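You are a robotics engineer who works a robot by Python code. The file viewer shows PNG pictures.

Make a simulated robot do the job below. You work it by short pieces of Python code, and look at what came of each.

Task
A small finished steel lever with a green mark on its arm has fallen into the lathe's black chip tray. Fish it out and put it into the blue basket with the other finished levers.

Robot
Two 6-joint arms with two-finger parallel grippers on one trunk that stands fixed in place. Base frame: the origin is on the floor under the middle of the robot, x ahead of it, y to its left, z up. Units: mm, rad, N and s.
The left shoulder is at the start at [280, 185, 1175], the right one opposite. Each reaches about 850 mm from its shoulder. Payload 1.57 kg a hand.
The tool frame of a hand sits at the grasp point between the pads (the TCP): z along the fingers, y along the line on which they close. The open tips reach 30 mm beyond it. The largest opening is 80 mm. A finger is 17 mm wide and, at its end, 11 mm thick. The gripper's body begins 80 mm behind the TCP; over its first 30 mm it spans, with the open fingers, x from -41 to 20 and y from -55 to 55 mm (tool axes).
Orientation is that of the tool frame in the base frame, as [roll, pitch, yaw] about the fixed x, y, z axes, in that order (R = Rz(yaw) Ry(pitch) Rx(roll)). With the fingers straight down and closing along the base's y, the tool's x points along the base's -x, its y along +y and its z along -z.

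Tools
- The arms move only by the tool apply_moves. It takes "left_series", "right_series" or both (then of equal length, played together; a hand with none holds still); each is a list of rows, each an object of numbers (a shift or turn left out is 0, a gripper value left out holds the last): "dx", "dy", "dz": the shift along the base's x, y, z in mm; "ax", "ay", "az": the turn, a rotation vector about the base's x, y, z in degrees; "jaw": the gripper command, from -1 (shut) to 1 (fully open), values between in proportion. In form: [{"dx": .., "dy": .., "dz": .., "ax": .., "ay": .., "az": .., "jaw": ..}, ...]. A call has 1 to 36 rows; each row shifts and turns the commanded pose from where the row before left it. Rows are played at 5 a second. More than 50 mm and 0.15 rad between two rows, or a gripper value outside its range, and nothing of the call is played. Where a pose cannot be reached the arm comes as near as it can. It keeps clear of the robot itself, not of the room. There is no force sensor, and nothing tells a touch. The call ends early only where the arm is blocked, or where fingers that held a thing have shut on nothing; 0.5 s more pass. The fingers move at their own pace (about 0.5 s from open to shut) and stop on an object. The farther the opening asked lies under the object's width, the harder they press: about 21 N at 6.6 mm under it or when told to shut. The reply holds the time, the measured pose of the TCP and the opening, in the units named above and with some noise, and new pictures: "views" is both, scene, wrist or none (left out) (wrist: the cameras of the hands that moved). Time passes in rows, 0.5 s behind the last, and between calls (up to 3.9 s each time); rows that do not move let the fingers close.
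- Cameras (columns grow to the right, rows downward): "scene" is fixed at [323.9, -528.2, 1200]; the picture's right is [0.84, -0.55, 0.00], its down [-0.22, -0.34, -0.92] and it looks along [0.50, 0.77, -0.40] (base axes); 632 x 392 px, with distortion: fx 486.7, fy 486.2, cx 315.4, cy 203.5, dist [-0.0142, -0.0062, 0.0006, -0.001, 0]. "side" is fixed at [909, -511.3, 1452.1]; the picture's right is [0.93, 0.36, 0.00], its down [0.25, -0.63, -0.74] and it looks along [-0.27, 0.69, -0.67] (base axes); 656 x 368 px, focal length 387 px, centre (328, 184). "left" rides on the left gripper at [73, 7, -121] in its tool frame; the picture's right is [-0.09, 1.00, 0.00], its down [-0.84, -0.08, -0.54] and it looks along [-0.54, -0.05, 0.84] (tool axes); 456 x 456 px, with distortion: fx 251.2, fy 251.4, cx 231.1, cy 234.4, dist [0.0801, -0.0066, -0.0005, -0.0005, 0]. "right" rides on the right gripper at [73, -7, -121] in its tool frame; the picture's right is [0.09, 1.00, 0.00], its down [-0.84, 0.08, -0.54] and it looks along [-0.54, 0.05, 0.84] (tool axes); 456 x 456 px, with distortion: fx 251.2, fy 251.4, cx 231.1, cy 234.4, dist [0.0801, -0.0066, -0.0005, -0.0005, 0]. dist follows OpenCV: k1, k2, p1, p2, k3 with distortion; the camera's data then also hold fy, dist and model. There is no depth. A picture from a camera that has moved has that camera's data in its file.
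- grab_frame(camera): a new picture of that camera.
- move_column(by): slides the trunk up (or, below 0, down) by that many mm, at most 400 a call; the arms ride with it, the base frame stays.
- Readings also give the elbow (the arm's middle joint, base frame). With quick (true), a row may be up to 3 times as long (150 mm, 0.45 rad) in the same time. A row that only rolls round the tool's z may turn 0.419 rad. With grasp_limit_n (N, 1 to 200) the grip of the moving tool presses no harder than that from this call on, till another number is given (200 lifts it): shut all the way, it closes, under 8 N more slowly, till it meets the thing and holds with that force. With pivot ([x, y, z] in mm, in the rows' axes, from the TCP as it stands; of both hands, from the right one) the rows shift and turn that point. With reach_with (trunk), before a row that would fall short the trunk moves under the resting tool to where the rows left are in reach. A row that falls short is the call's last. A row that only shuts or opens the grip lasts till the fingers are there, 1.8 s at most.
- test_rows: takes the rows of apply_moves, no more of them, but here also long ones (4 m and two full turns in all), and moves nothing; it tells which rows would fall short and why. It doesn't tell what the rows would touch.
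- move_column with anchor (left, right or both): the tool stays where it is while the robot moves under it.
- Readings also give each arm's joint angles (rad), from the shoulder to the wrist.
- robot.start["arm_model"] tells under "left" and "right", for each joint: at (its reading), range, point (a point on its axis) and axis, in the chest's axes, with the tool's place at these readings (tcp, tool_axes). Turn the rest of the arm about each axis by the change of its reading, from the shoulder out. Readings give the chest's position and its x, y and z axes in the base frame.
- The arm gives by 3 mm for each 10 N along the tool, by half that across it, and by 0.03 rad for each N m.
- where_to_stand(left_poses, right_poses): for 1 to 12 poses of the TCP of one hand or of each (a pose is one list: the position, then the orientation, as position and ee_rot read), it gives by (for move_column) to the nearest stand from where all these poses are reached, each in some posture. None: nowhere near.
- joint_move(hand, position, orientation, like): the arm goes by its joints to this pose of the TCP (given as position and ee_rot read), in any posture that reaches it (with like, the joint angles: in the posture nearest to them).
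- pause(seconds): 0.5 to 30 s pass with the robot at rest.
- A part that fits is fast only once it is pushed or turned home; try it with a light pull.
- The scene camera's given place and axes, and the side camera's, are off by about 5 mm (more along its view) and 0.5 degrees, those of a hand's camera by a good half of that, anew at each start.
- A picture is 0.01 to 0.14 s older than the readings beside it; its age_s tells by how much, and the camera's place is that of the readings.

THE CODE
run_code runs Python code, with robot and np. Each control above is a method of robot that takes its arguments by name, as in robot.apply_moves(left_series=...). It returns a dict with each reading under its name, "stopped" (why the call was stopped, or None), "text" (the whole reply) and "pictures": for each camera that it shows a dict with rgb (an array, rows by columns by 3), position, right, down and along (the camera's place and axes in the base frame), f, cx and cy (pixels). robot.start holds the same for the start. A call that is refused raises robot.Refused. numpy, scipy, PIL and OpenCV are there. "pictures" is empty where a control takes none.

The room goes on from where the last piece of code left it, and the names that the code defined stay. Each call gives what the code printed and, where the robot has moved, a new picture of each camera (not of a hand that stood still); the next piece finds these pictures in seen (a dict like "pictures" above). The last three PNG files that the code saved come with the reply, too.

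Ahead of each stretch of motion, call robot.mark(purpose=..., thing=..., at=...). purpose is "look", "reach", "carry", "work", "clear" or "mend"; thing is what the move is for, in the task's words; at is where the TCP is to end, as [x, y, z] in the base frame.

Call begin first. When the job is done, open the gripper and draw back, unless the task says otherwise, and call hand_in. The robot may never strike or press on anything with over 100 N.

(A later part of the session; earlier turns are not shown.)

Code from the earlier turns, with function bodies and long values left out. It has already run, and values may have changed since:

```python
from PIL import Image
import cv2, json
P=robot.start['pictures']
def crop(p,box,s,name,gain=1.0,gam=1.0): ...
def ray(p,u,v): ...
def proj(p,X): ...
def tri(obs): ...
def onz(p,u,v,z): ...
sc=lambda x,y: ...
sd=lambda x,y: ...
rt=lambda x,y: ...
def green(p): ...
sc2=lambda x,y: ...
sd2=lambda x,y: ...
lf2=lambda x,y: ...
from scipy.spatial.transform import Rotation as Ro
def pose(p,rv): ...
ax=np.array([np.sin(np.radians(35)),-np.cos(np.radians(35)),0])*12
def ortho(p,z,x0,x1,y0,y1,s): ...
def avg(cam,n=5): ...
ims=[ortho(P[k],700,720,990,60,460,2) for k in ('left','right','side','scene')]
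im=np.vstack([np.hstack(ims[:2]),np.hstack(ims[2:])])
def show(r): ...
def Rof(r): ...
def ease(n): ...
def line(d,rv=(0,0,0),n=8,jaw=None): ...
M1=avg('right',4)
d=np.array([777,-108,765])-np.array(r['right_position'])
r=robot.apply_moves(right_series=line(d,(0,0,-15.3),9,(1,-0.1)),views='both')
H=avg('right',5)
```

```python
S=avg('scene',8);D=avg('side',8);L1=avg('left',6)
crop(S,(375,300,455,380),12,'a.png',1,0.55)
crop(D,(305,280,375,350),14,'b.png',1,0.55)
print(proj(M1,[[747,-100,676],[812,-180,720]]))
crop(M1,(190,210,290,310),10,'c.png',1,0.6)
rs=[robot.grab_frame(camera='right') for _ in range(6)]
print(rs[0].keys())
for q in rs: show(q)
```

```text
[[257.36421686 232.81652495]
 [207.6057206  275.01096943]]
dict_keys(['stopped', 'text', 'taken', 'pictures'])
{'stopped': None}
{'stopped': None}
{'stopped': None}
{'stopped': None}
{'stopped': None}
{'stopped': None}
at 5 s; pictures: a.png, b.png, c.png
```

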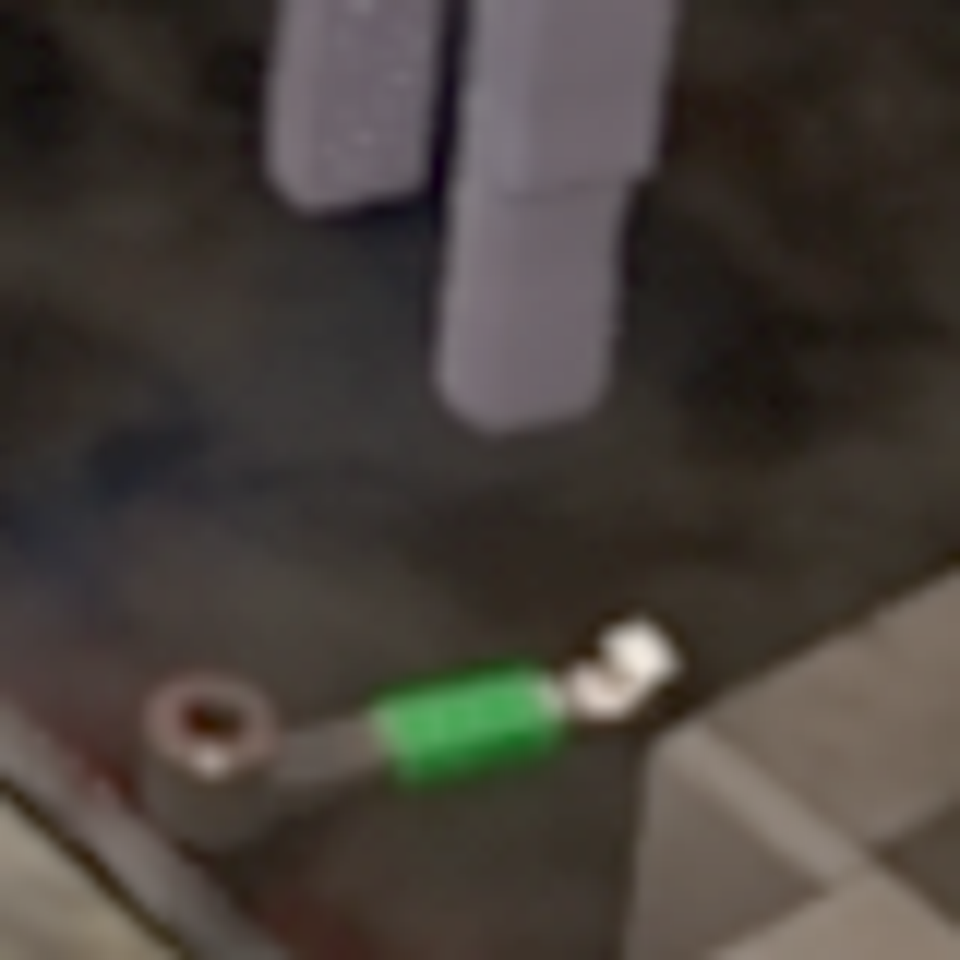

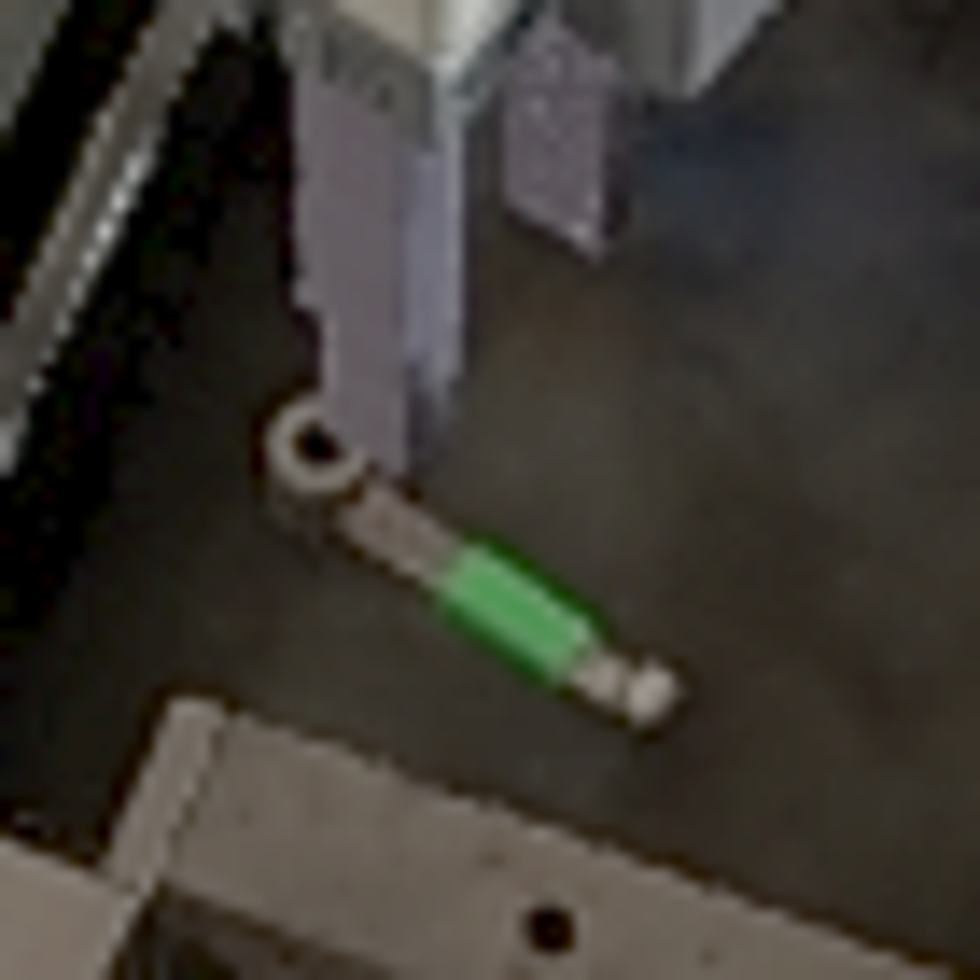

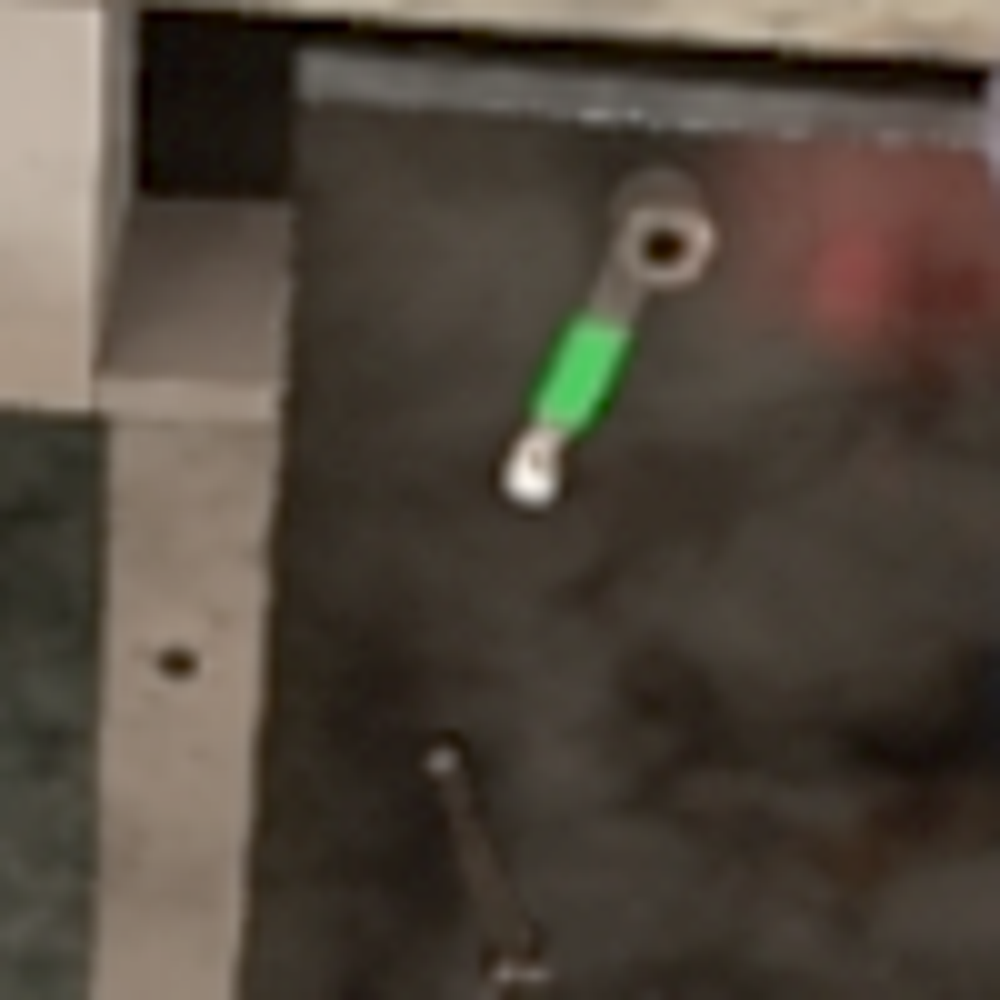

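```python
from scipy.optimize import least_squares
s3=lambda x,y:(S,375+x/12-.5,300+y/12-.5)
d3=lambda x,y:(D,305+x/14-.5,280+y/14-.5)
m3=lambda x,y:(M1,190+x/10-.5,210+y/10-.5)
h3=lambda x,y:(H,130+x/5-.5,90+y/5-.5)
Rh=Rof(r); Th=H['position']-Rh.apply([73,-7,-121]); print(Th,r['right_position'])
Th=(Th+np.array(r['right_position']))/2
def cid(p):
    if p is S or p is P['scene']: return 0
    if p is D or p is P['side']: return 1
    if p is L1 or p is P['left']: return 3
    return 2
def corr(p,c):
    B=np.stack([p['right'],p['down'],p['along']],1)
    q=dict(p);q['position']=p['position']+B@c[:3]
    B2=B@Ro.from_rotvec(np.radians(c[3:])).as_matrix()
    q['right'],q['down'],q['along']=B2.T;return q
pts={'hub':[s3(210,722),d3(316,444),m3(663,245),h3(507,275),rt(389,329),lf2(284,191)],
'green':[s3(465,718),d3(518,612),m3(581,377),h3(493,470),rt(355,400),(P['left'],97.2,225.2)],
'pin':[s3(640,652),d3(651,692),m3(530,482),h3(478,594),rt(332,451)],
'hole':[sc(579,454),d3(550,930),m3(177,662),h3(114,819),rt(177,509),lf2(189,297)],
'opin':[sd(629,434),m3(441,760),h3(502,888),rt(294,597)],
'ohub':[sc(647,292),sd(781,428),rt(334,704)],
'slide':[lf2(731,460),(P['scene'],200+333/3-.5,420/3-.5)]}
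T0=np.array(robot.start['right_position']);Rs=Rof(robot.start)
known=[(Th+Rh.apply([8.5,17.8,30]),[s3(312,215),d3(507,205),h3(652,550)]),
(Th+Rh.apply([-8.5,17.8,30]),[s3(422,190),d3(603,260),h3(632,660)]),
(Th+Rh.apply([8.5,-17.8,30]),[h3(386,530),s3(438,400)]),
(T0+Rs.apply([8.5,40,30]),[(P['scene'],200+303/3-.5,319/3-.5),rt(648,408),(P['side'],890/4-.5,584/4-.5)]),
(T0+Rs.apply([-8.5,40,30]),[(P['scene'],200+352/3-.5,314/3-.5),rt(617,533),(P['side'],930/4-.5,593/4-.5)])]
X0=np.array([tri(o)[0] for o in pts.values()])
def res(v):
    C=v[:24].reshape(4,6);X=v[24:].reshape(-1,3);e=[]
    for x,o in zip(X,pts.values()):
        for p,u,w in o: e+=list((proj(corr(p,C[cid(p)]),x)[0]-[u,w])/0.5)
    for x,o in known:
        for p,u,w in o: e+=list((proj(corr(p,C[cid(p)]),x)[0]-[u,w])/1.2)
    sg=np.array([[4,4,7,.4,.4,.4]]*2+[[2.5,2.5,3.5,.25,.25,.25]]*2)
    return np.r_[e,(C/sg).ravel()]
f=least_squares(res,np.r_[np.zeros(24),X0.ravel()])
C=f.x[:24].reshape(4,6);X=f.x[24:].reshape(-1,3);sdv=np.sqrt(np.diag(np.linalg.inv(f.jac.T@f.jac)))[24:].reshape(-1,3)
print(C.round(2));
for k,x,s,x0 in zip(pts,X,sdv,X0):print(k,x.round(1),s.round(1),x0)
print(f.fun.round(1))
Sc=corr(S,C[0]);Hc=corr(H,C[2])
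for dz in (0,10,12,14,16): print(dz,(proj(Sc,X[0]+[-6,-6,-dz])[0]+.5-[375,300])*12)
print('hub dia',onz(Hc,*h3(459,272)[1:],X[0,2])-onz(Hc,*h3(556,278)[1:],X[0,2]),'arm',onz(Hc,*h3(475,370)[1:],X[1,2]),onz(Hc,*h3(525,372)[1:],X[1,2]))
```

```text
[ 777.39567241 -105.93690212  764.99587268] [776.7, -106.8, 763.7]
[[ 6.61 -0.5   7.63 -0.35  0.07  0.2 ]
 [ 1.54  0.87  4.87 -0.01  0.03  0.08]
 [-0.   -3.11 -5.97 -0.33 -0.34 -0.27]
 [ 0.36 -1.18  2.54  0.17  0.15 -0.01]]
hub [ 749.4 -103.3  674.6] [0.7 0.5 1.4] [ 748.3 -102.   678. ]
green [ 785.9 -112.8  665.1] [0.8 0.5 1.5] [ 784.7 -111.6  669.1]
pin [ 809.  -119.9  669. ] [0.9 0.5 1.5] [ 808.5 -117.5  669.8]
hole [ 814.9 -182.4  719.3] [0.8 0.6 1.3] [ 813.2 -180.6  722.2]
opin [ 886.5 -129.1  665.5] [1.2 0.6 1.7] [ 886.8 -126.8  664. ]
ohub [ 944.8 -105.4  671.5] [1.5 1.1 2. ] [ 943.8 -101.4  670.1]
slide [830.7 251.9 922.6] [2.5 2.  2.1] [821.6 250.9 932.4]
[ 0.6  0.4  0.5  0.3  1.2 -0.3  0.2 -0.6 -0.4  0.4 -1.   1.2  0.8 -0.4
 -0.1 -0.3  1.  -0.7 -0.1  0.3 -0.8 -0.1  0.1 -0.8 -0.   0.6 -0.7 -0.3
  0.9 -0.3  0.1  0.6 -0.7  0.2  0.2 -0.5  0.5  0.2  1.2 -0.4 -0.9 -0.1
 -0.4  0.2  0.9 -0.5 -0.8  0.6  1.  -0.3  0.4  0.6 -1.  -0.2 -1.3  0.9
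  0.4 -0.5 -1.8  1.8  0.  -0.1  0.1 -0.1 -0.7 -0.2  0.1 -0.3  0.4 -0.4
 -0.1 -0.3  0.   0.   0.6 -0.5  0.6 -1.  -0.3 -1.2  1.   0.1 -1.2  0.1
  0.4  0.  -0.6 -0.2 -1.3  0.7 -0.   0.1  1.7 -0.1  1.1 -0.9  0.2  0.5
  0.4  0.2  0.7 -0.   0.1  0.2 -0.  -1.2 -1.7 -1.3 -1.3 -1.1  0.1 -0.5
  0.7  0.7  0.6 -0. ]
0 [209.58365345 770.35991827]
10 [204.61131868 831.39133902]
12 [203.62292575 843.51473608]
14 [202.63654334 855.61070661]
16 [201.6521654  867.67933668]
hub dia [ -3.7 -15.5   0. ] arm [ 766.8 -112.4  665.1] [ 768.7 -103.7  665.1]
at 5 s; pictures: none, as the robot has not moved
```

```python
G=np.array([770.8,-109.0,692.3])
robot.mark(purpose='reach',thing='steel lever with the green mark',at=G.tolist())
r=robot.apply_moves(right_series=line(G-Th,(0,0,0),5),views='both');show(r)
H2=avg('right',4);S2=avg('scene',6)
crop(H2,(150,80,330,260),5,'a.png',1,0.7)
crop(S2,(375,300,455,380),12,'b.png',1,0.55)
print(H2['position']-Rof(r).apply([73,-7,-121]))
print((proj(corr(H2,C[2]),X[:3])+.5-[150,80])*5)
```

```text
{'stopped': None, 'time_s': 6.9, 'right_position': [770.5, -111.1, 691.7], 'right_ee_rot': [-3.141, 0.0, 2.871], 'right_gripper_width': 35.2, 'right_joint angles': [-0.15, 0.981, 0.0, 1.515, -0.002, 0.649, 0.422], 'chest position': [279.7, -0.6, 975.7]}
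[ 771.19567241 -109.93690212  692.59587268]
[[444.27570069 520.81129382]
 [418.94169657 746.56087263]
 [398.85985402 897.02622564]]
at 7 s; pictures: scene, right, side, a.png, b.png
```

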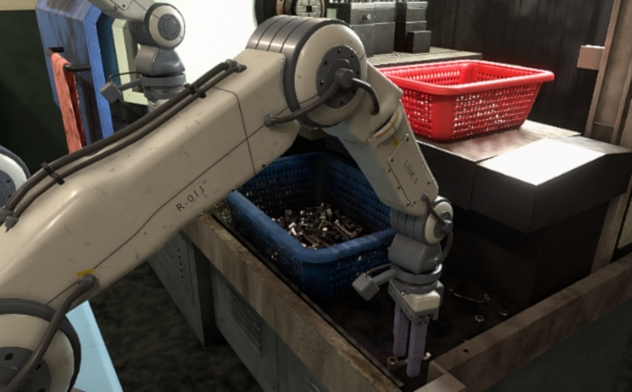

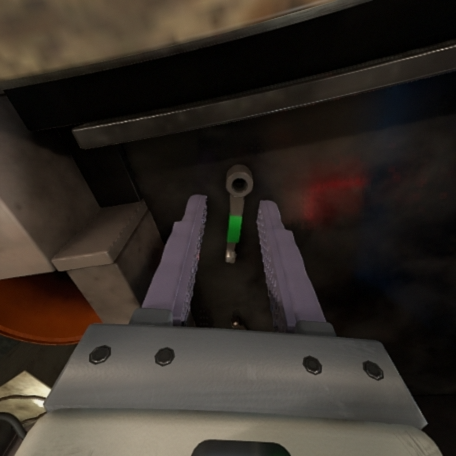

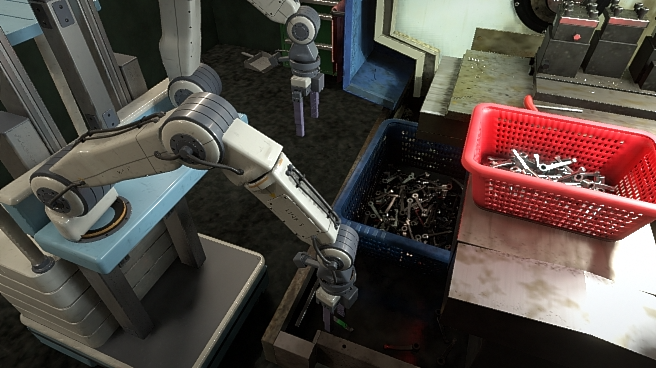

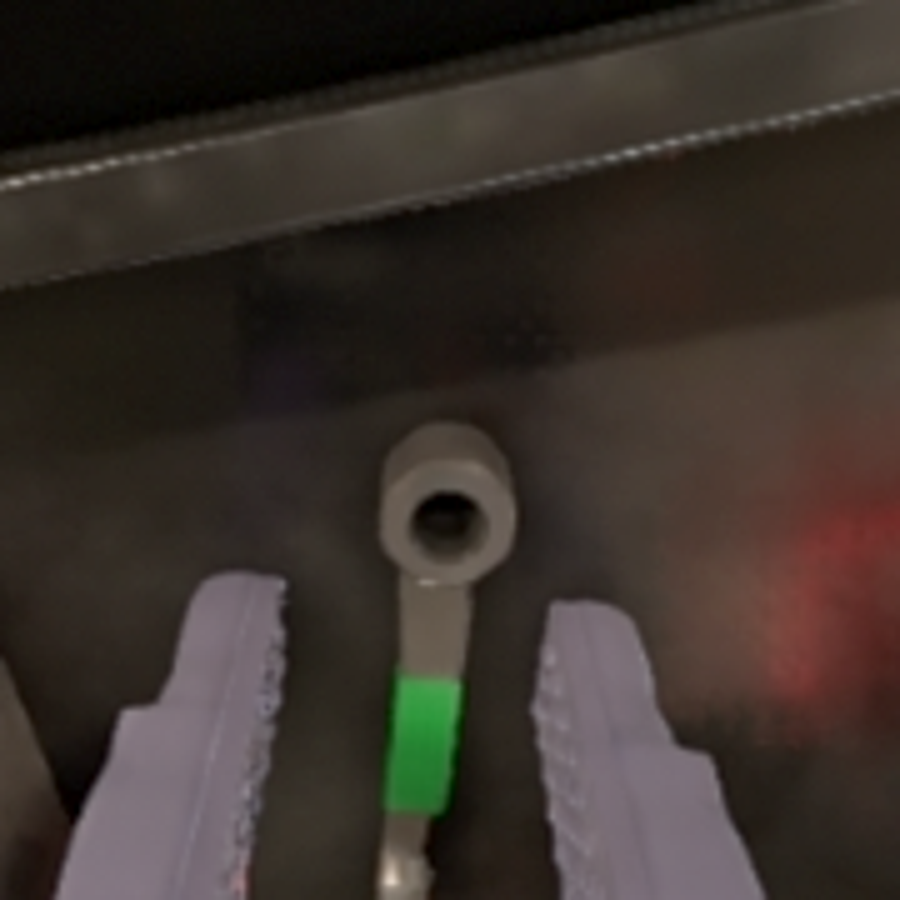

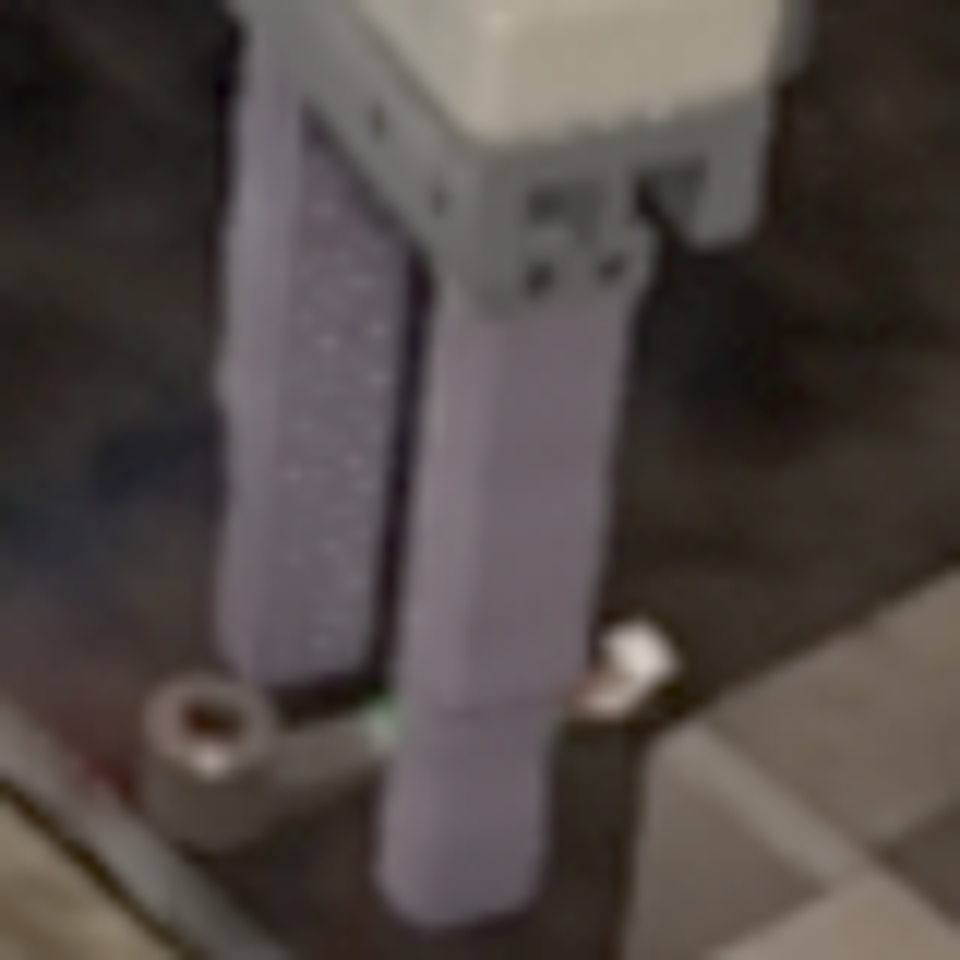

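```python
robot.mark(purpose='reach',thing='steel lever with the green mark',at=[771.4,-107.8,692])
r=robot.apply_moves(right_series=[dict(dx=0.6,dy=2.4,dz=-0.3,jaw=-0.5),dict(jaw=-1)],views='both');show(r)
H3=avg('right',3)
crop(H3,(150,90,330,280),5,'a.png',1,0.7)
crop(r['pictures']['scene'],(375,300,455,380),12,'b.png',1,0.55)
```

```text
{'stopped': None, 'time_s': 7.8, 'right_position': [771.3, -109.4, 692.1], 'right_ee_rot': [-3.141, 0.0, 2.871], 'right_gripper_width': 8.4, 'right_joint angles': [-0.155, 0.983, 0.0, 1.511, -0.002, 0.651, 0.428], 'chest position': [279.7, -0.6, 975.7]}
at 8 s; pictures: scene, right, side, a.png, b.png
```

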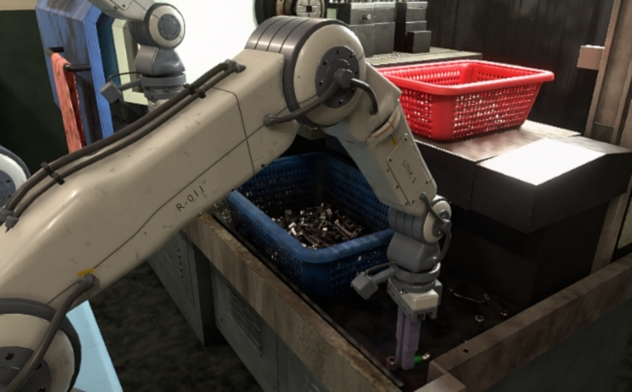

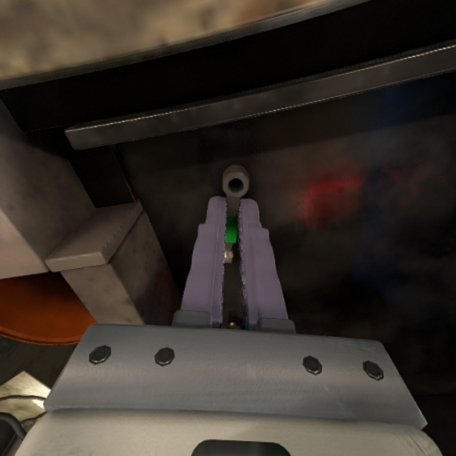

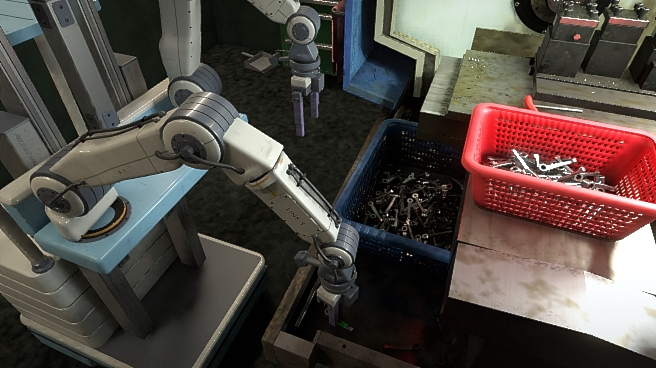

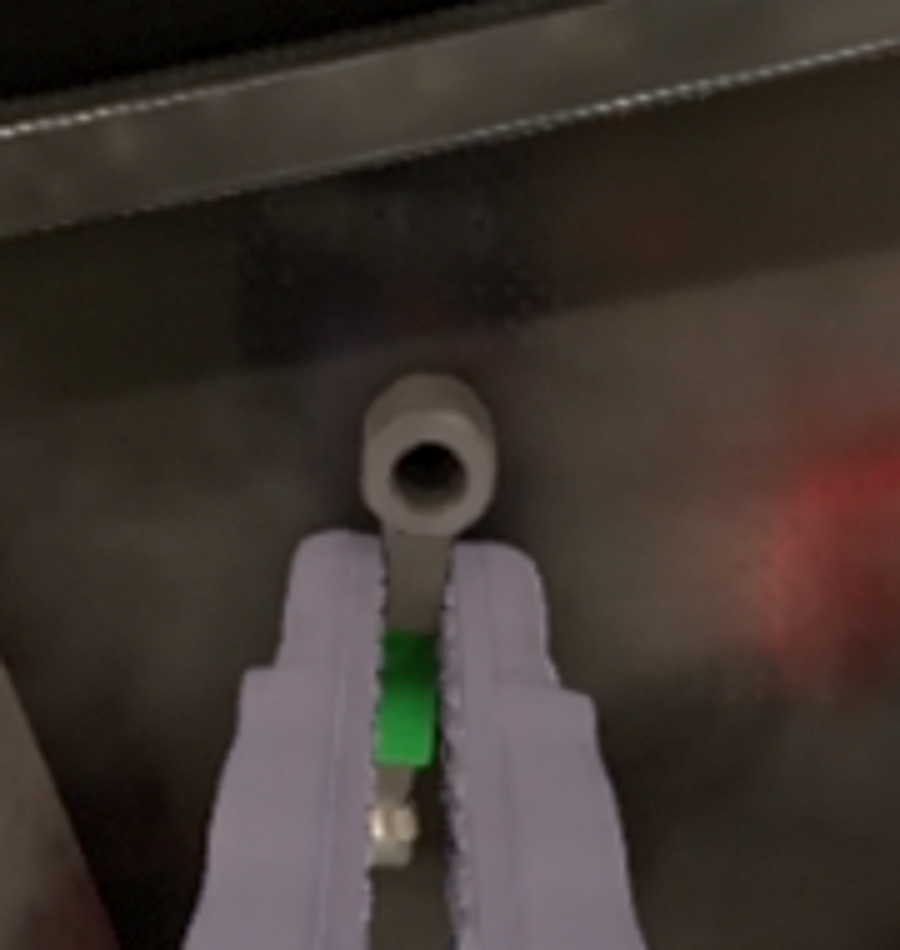

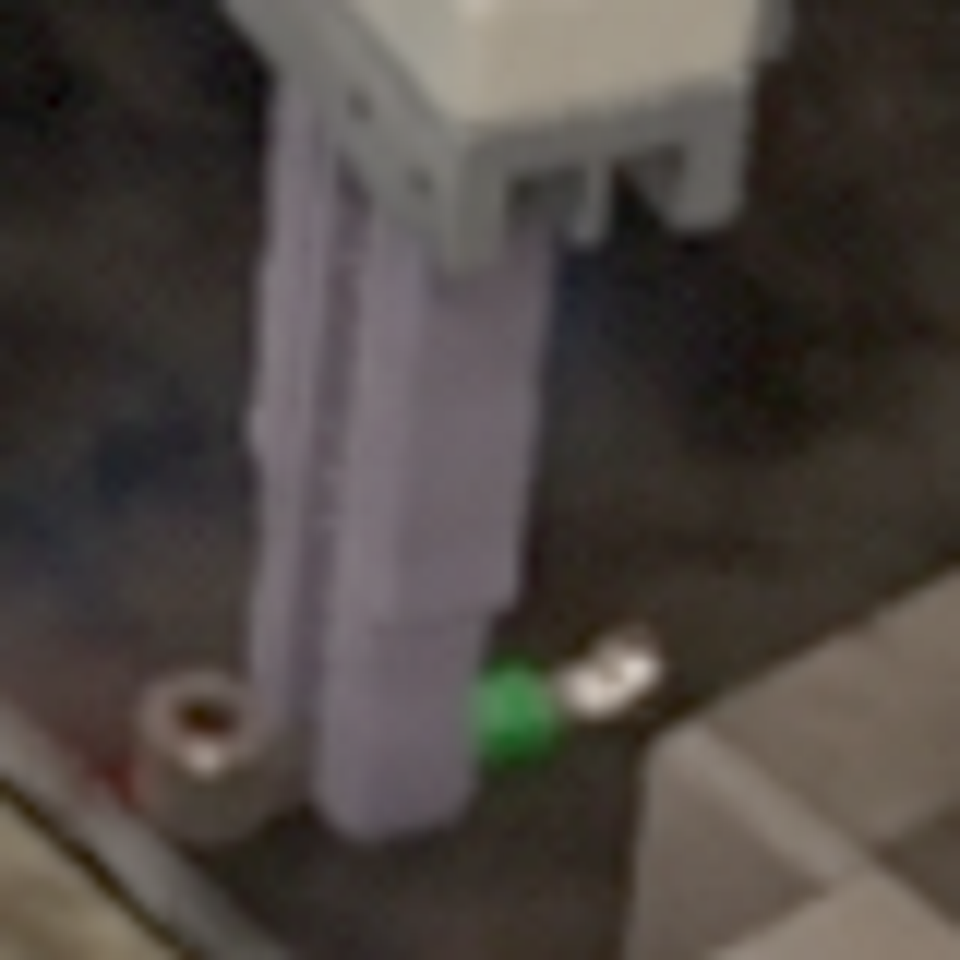

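```python
from scipy.interpolate import PchipInterpolator, CubicSpline
W=np.array([[771.4,-109,692],[771.4,-108.5,735],[774,-90,808],[782,-32,864],[794,50,881],[805,128,860],[810,165,795]],float)
s=np.r_[0,np.cumsum(np.linalg.norm(np.diff(W,axis=0),axis=1))]
cs=CubicSpline(s,W)
v=np.array([.25,.55,.85]+[1]*10+[.85,.6,.3]);u=np.r_[0,np.cumsum(v)]/v.sum()
Q=cs(u*s[-1]);Q[0]=W[0]
tv=np.array([np.sin(np.radians(34)),-np.cos(np.radians(34)),0])*10
t=np.clip((u-0.25)/0.65,0,1);tw=np.diff(3*t**2-2*t**3)
rows=[dict(zip(('dx','dy','dz','ax','ay','az'),map(float,np.r_[d,tv*w]))) for d,w in zip(np.diff(Q,axis=0),tw)]
print(Q.round(0))
tt=robot.test_rows(right_series=rows+[dict(dz=-75)])['text'];print(tt)
if 'every row' in tt:
    robot.mark(purpose='carry',thing='steel lever with the green mark, into the blue basket',at=[810,165,745])
    r=robot.apply_moves(right_series=rows,views='both');show(r)
    H4=avg('right',4)
    crop(H4,(100,60,380,330),4,'a.png',1,0.7)
```

```text
[[ 771. -109.  692.]
 [ 771. -109.  700.]
 [ 771. -109.  718.]
 [ 772. -108.  746.]
 [ 772. -102.  779.]
 [ 774.  -89.  809.]
 [ 777.  -69.  836.]
 [ 780.  -44.  857.]
 [ 785.  -14.  872.]
 [ 789.   17.  879.]
 [ 794.   50.  881.]
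 [ 799.   84.  877.]
 [ 803.  115.  867.]
 [ 807.  141.  849.]
 [ 809.  157.  827.]
 [ 810.  163.  807.]
 [ 810.  165.  795.]]
every row is in reach
{'stopped': None, 'time_s': 11.6, 'right_position': [811.0, 165.9, 795.2], 'right_ee_rot': [3.012, 0.111, 2.865], 'right_gripper_width': 8.4, 'right_joint angles': [-0.585, 1.122, 0.0, 0.803, 0.0, 1.044, 0.852], 'chest position': [279.7, -0.5, 975.7]}
at 12 s; pictures: scene, right, side, a.png
```

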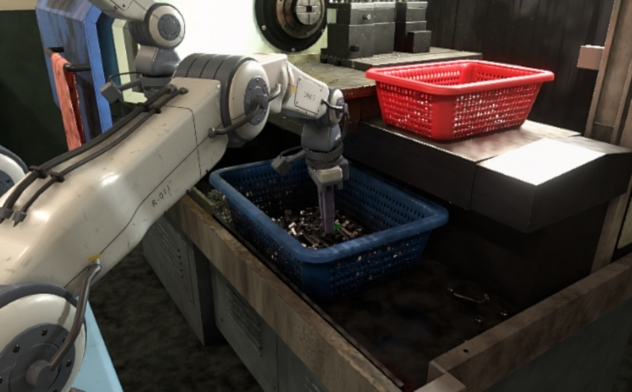

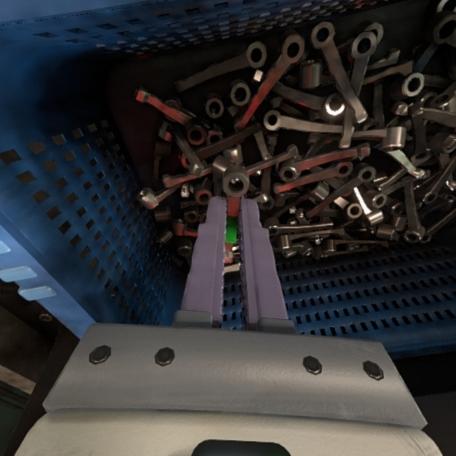

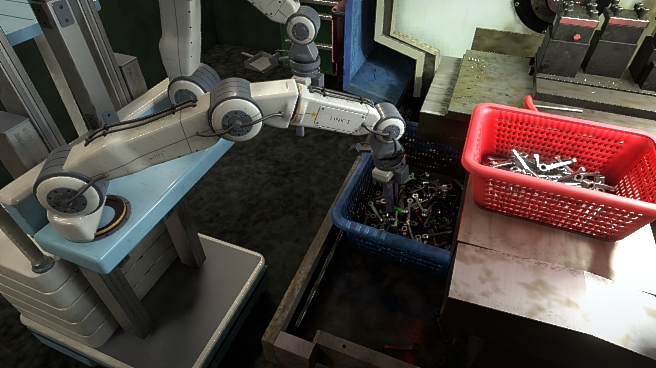

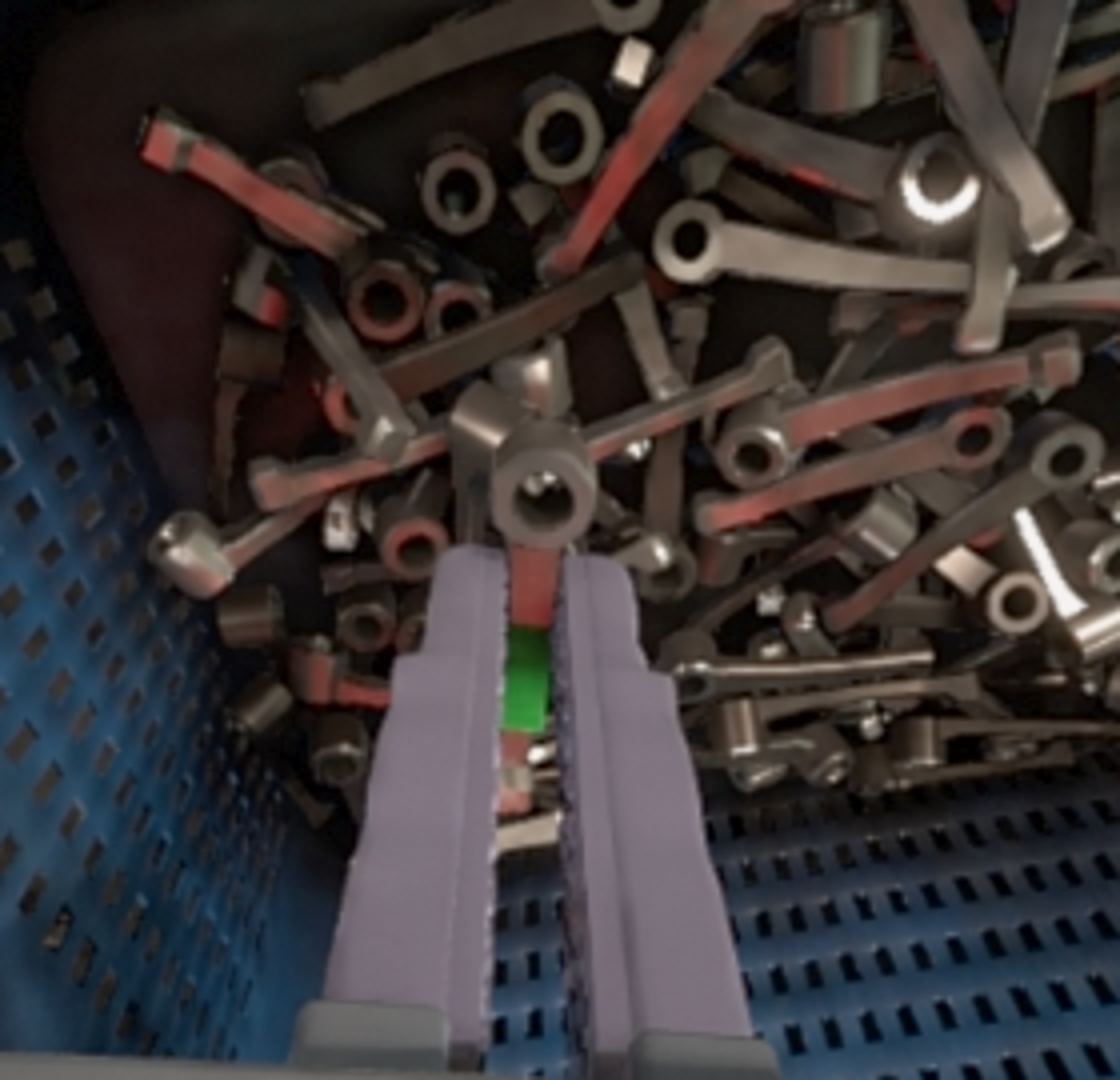

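```python
V=[corr(H4,C[2]),corr(L1,C[3]),corr(D,C[1]),corr(P['left'],C[3])]
ims=[ortho(p,700,750,890,100,300,4) for p in V]
Tn=np.array(r['right_position']);Rn=Rof(r)
lv=[Tn+Rn.apply(x) for x in ([22,0,31],[0,0,30],[-41,0,31])];print(np.round(lv,1))
for im in ims:
    for x in lv: cv2.circle(im,(int((x[1]-100)*4),int((x[0]-750)*4)),4,(0,255,0),-1)
im=np.vstack([np.hstack(ims[:2]),np.hstack(ims[2:])])
Image.fromarray(((im/255)**0.6*255).astype(np.uint8)).save('a.png')
# depth from hub diameters (16 mm)
for (x,y,w) in ((690,240,76),(560,135,82),(457,192,76),(385,302,74),(750,457,66),(413,546,68),(975,435,68),(543,497,106)):
    o,a=ray(V[0],100+(x-w/2)/4-.5,60+y/4-.5);_,b=ray(V[0],100+(x+w/2)/4-.5,60+y/4-.5)
    dd=16/np.linalg.norm(a-b);print((x,y),(o+dd*(a+b)/2).round(0))
```

```text
[[794.3 174.8 762.2]
 [815.2 168.7 765.6]
 [854.6 157.7 769.2]]
(690, 240) [791. 217. 684.]
(560, 135) [766. 192. 686.]
(457, 192) [774. 171. 674.]
(385, 302) [791. 151. 680.]
(750, 457) [844. 229. 684.]
(413, 546) [839. 144. 701.]
(975, 435) [858. 291. 673.]
(543, 497) [792. 174. 774.]
at 12 s; pictures: a.png
```

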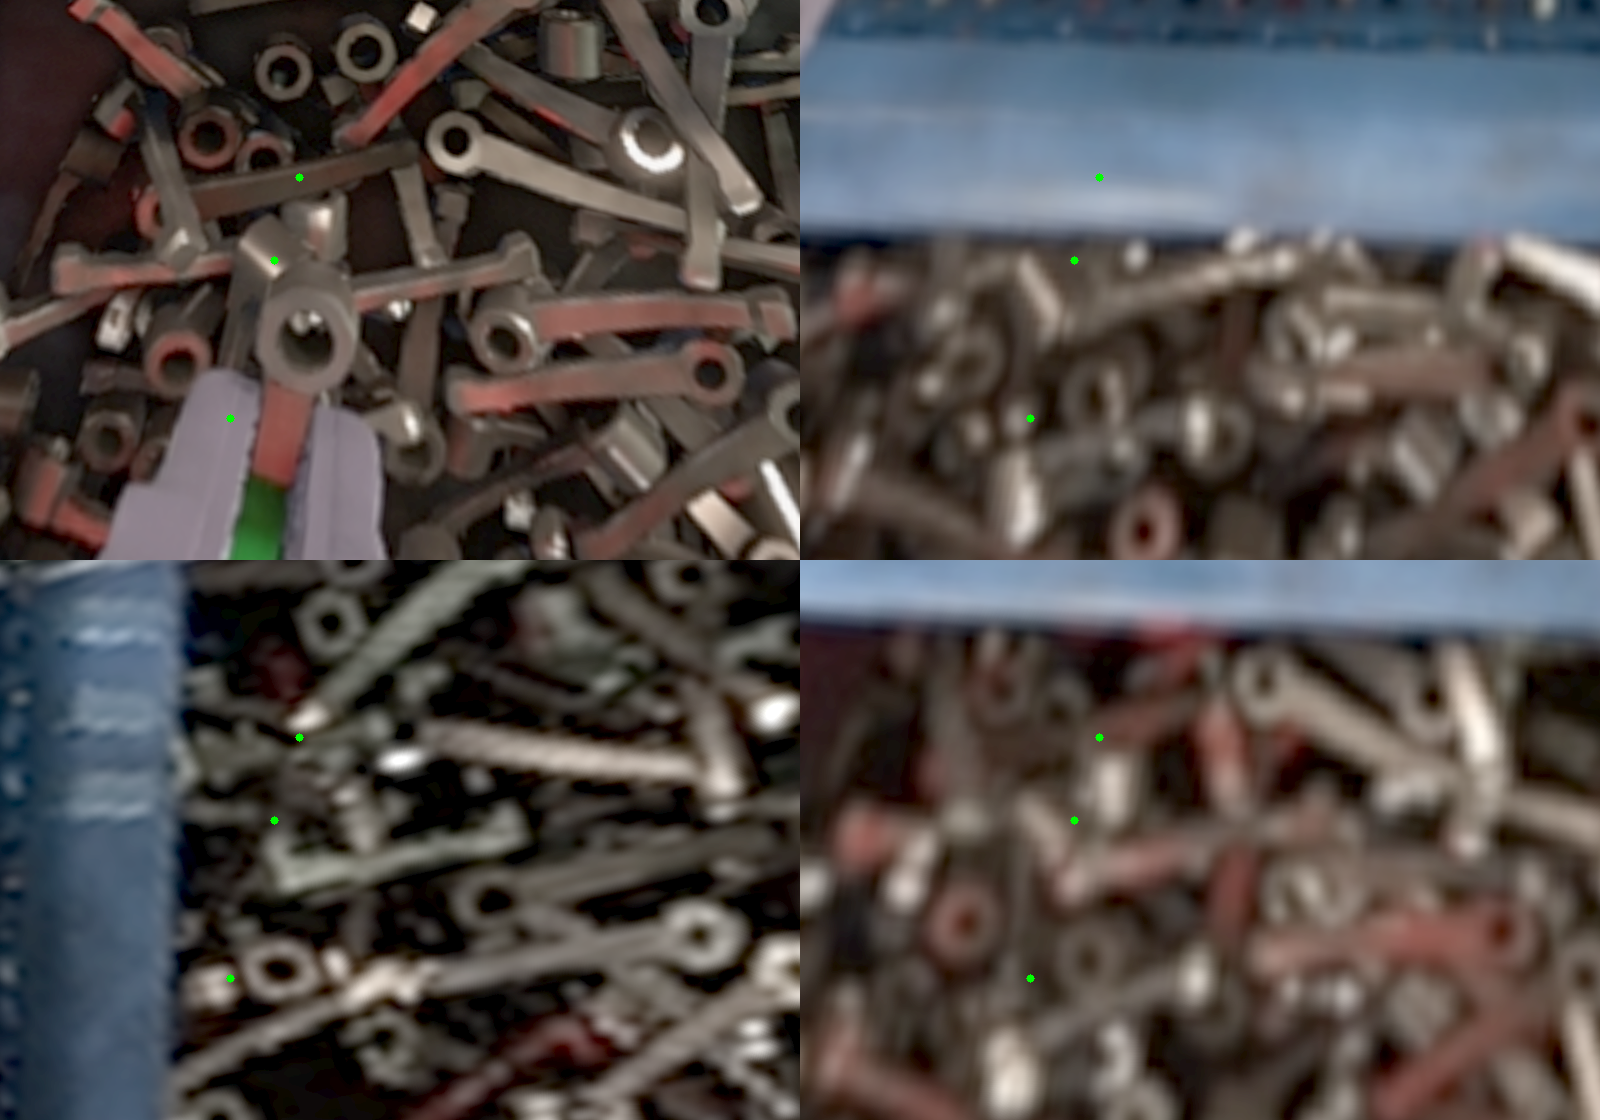

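```python
robot.mark(purpose='carry',thing='steel lever with the green mark, into the blue basket',at=[812,172,746])
r=robot.apply_moves(right_series=line(np.array([1,6,-49.]),(0,0,0),4),views='wrist');show(r)
crop(r['pictures']['right'],(100,60,380,330),3,'a.png',1,0.7)
if r['stopped'] is None:
    robot.mark(purpose='clear',thing='steel lever with the green mark',at=[812,172,746])
    r=robot.apply_moves(right_series=[dict(jaw=-0.3)],views='both');show(r)
    crop(r['pictures']['right'],(100,60,380,330),3,'b.png',1,0.7)
```

```text
{'stopped': None, 'time_s': 12.9, 'right_position': [811.8, 174.5, 750.7], 'right_ee_rot': [3.0, 0.115, 2.865], 'right_gripper_width': 8.4, 'right_joint angles': [-0.592, 1.208, 0.0, 0.785, 0.003, 0.967, 0.859], 'chest position': [279.4, -0.5, 975.9]}
{'stopped': None, 'time_s': 13.5, 'right_position': [810.6, 172.8, 747.7], 'right_ee_rot': [3.01, 0.114, 2.865], 'right_gripper_width': 28.4, 'right_joint angles': [-0.593, 1.213, 0.0, 0.784, 0.0, 0.97, 0.86], 'chest position': [279.6, -0.6, 975.6]}
at 14 s; pictures: scene, right, side, a.png, b.png
```

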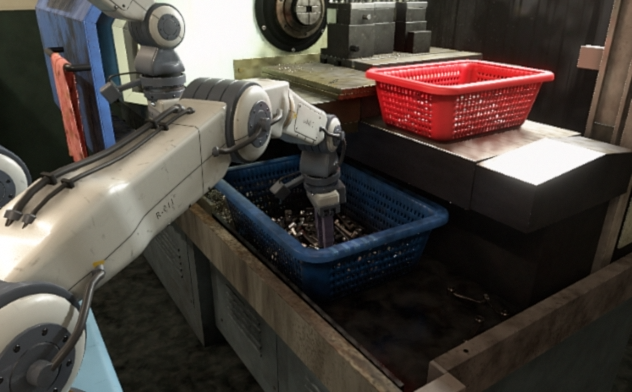

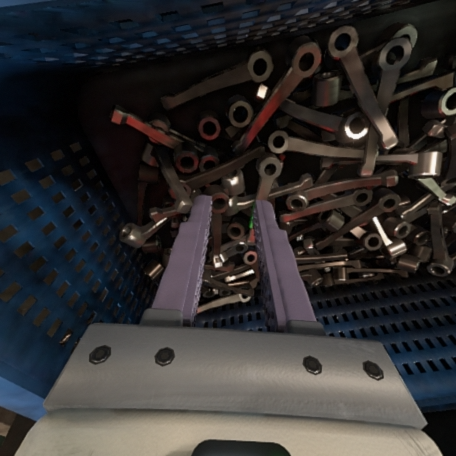

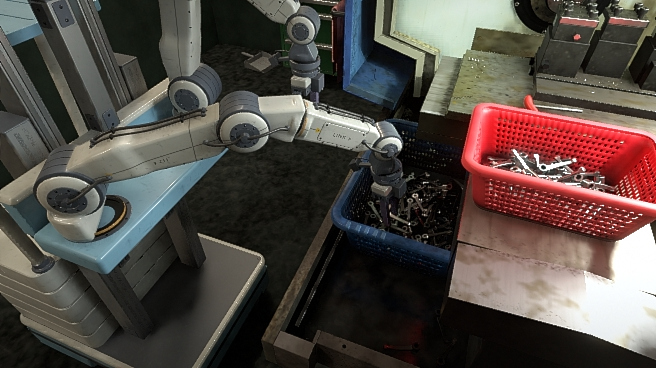

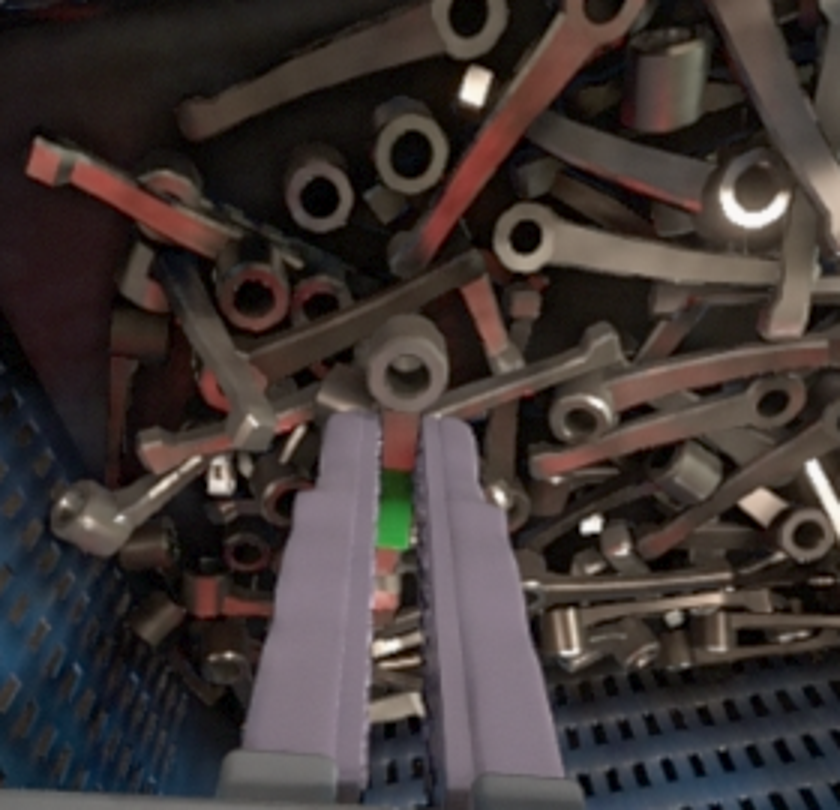

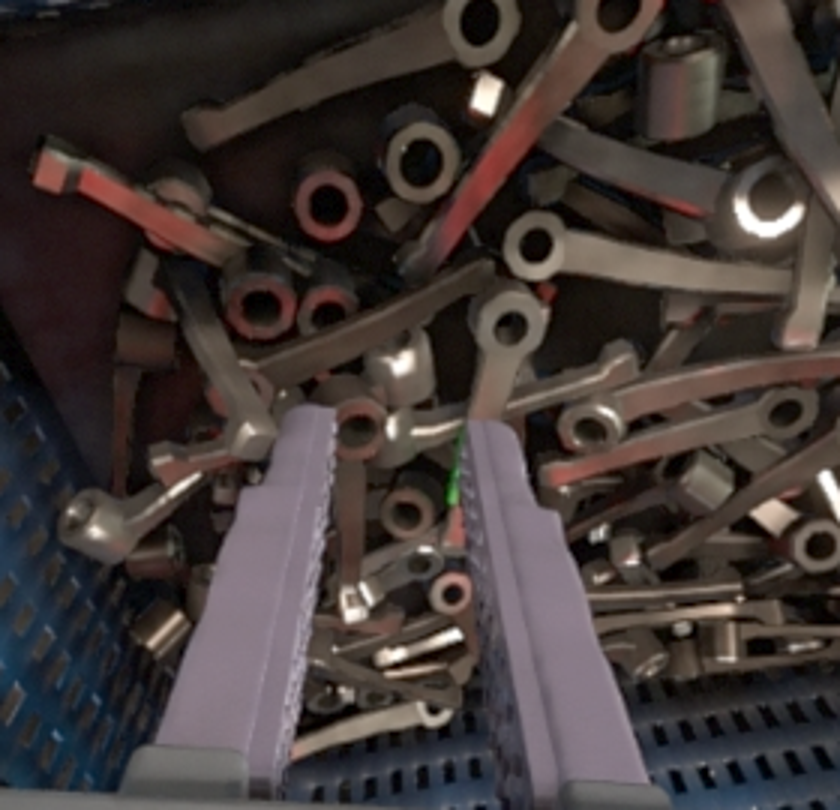

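```python
robot.mark(purpose='clear',thing='blue basket',at=[762,139,925])
rows=[dict(dx=-1,dy=-1,dz=12),dict(dx=-4,dy=-3,dz=30),dict(dx=-8,dy=-5,dz=42,jaw=0.2),dict(dx=-13,dy=-9,dz=42,jaw=0.7),dict(dx=-15,dy=-10,dz=35,jaw=1),dict(dx=-8,dy=-5,dz=17)]
r=robot.apply_moves(right_series=rows,views='both');show(r)
F=avg('right',3);D2=avg('side',4);S3=avg('scene',4)
crop(F,(150,100,380,290),4,'a.png',1,0.7)
crop(D2,(320,110,480,290),5,'b.png',1,0.6)
print(green(F),green(D2),green(S3))
```

```text
{'stopped': None, 'time_s': 15.4, 'right_position': [762.6, 138.8, 923.1], 'right_ee_rot': [3.007, 0.116, 2.866], 'right_gripper_width': 79.9, 'right_joint angles': [-0.592, 0.756, 0.0, 1.091, 0.0, 1.119, 0.86], 'chest position': [279.7, -0.6, 975.7]}
[(array([261. , 168.2]), np.int32(12))] [] []
at 15 s; pictures: scene, right, side, a.png, b.png
```

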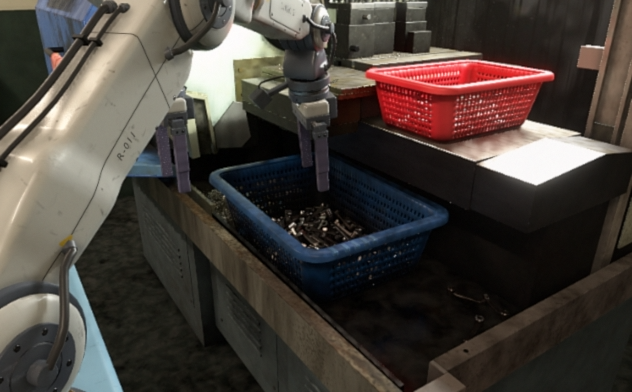

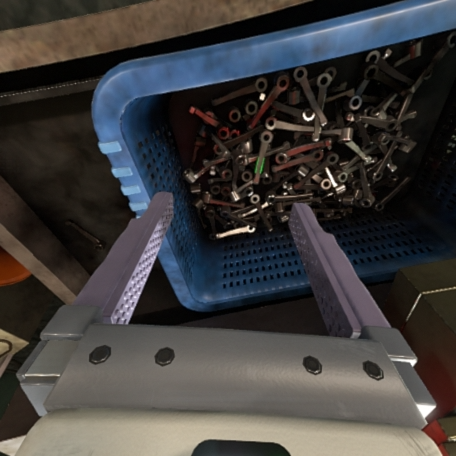

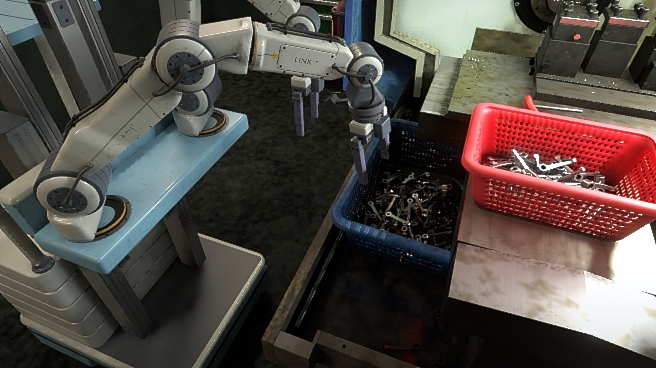

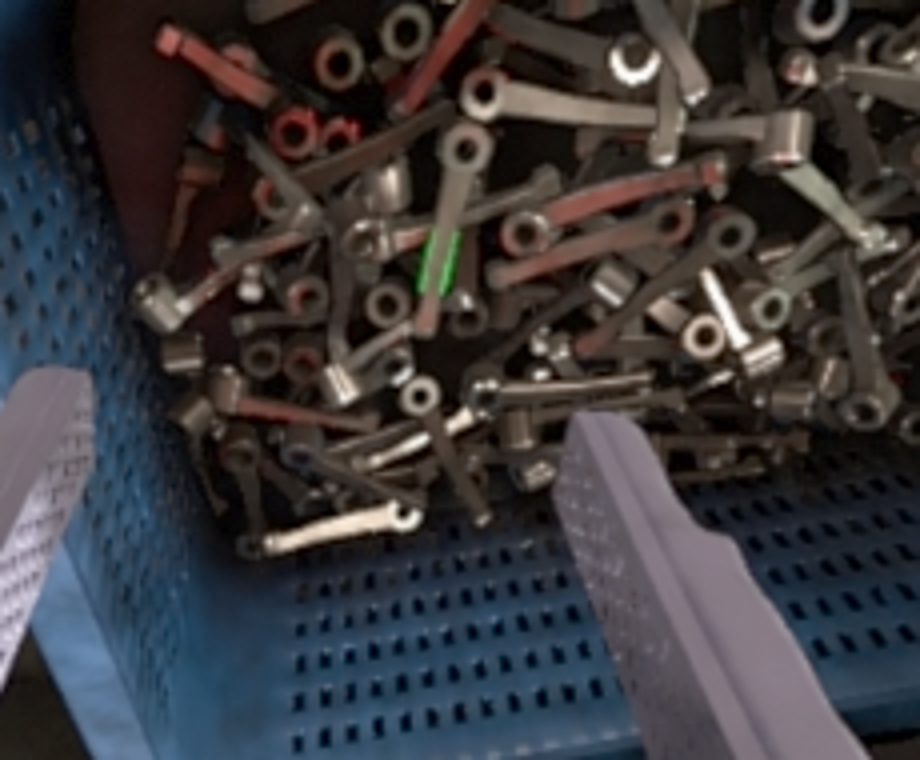

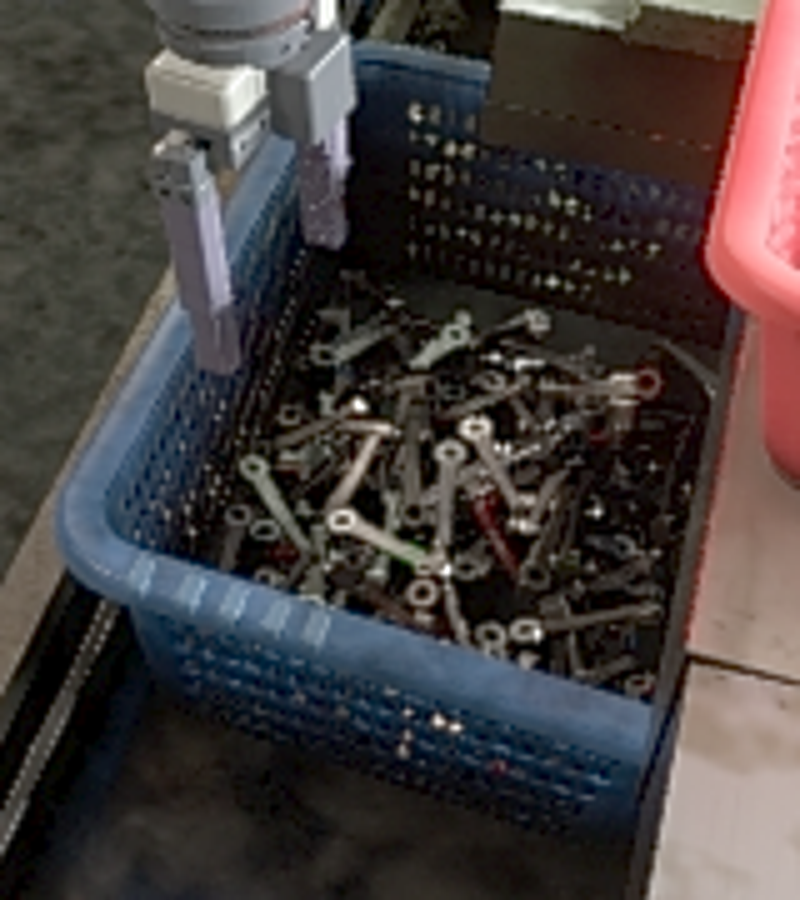

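Request:
hand_in()

```text
Handed in.
```

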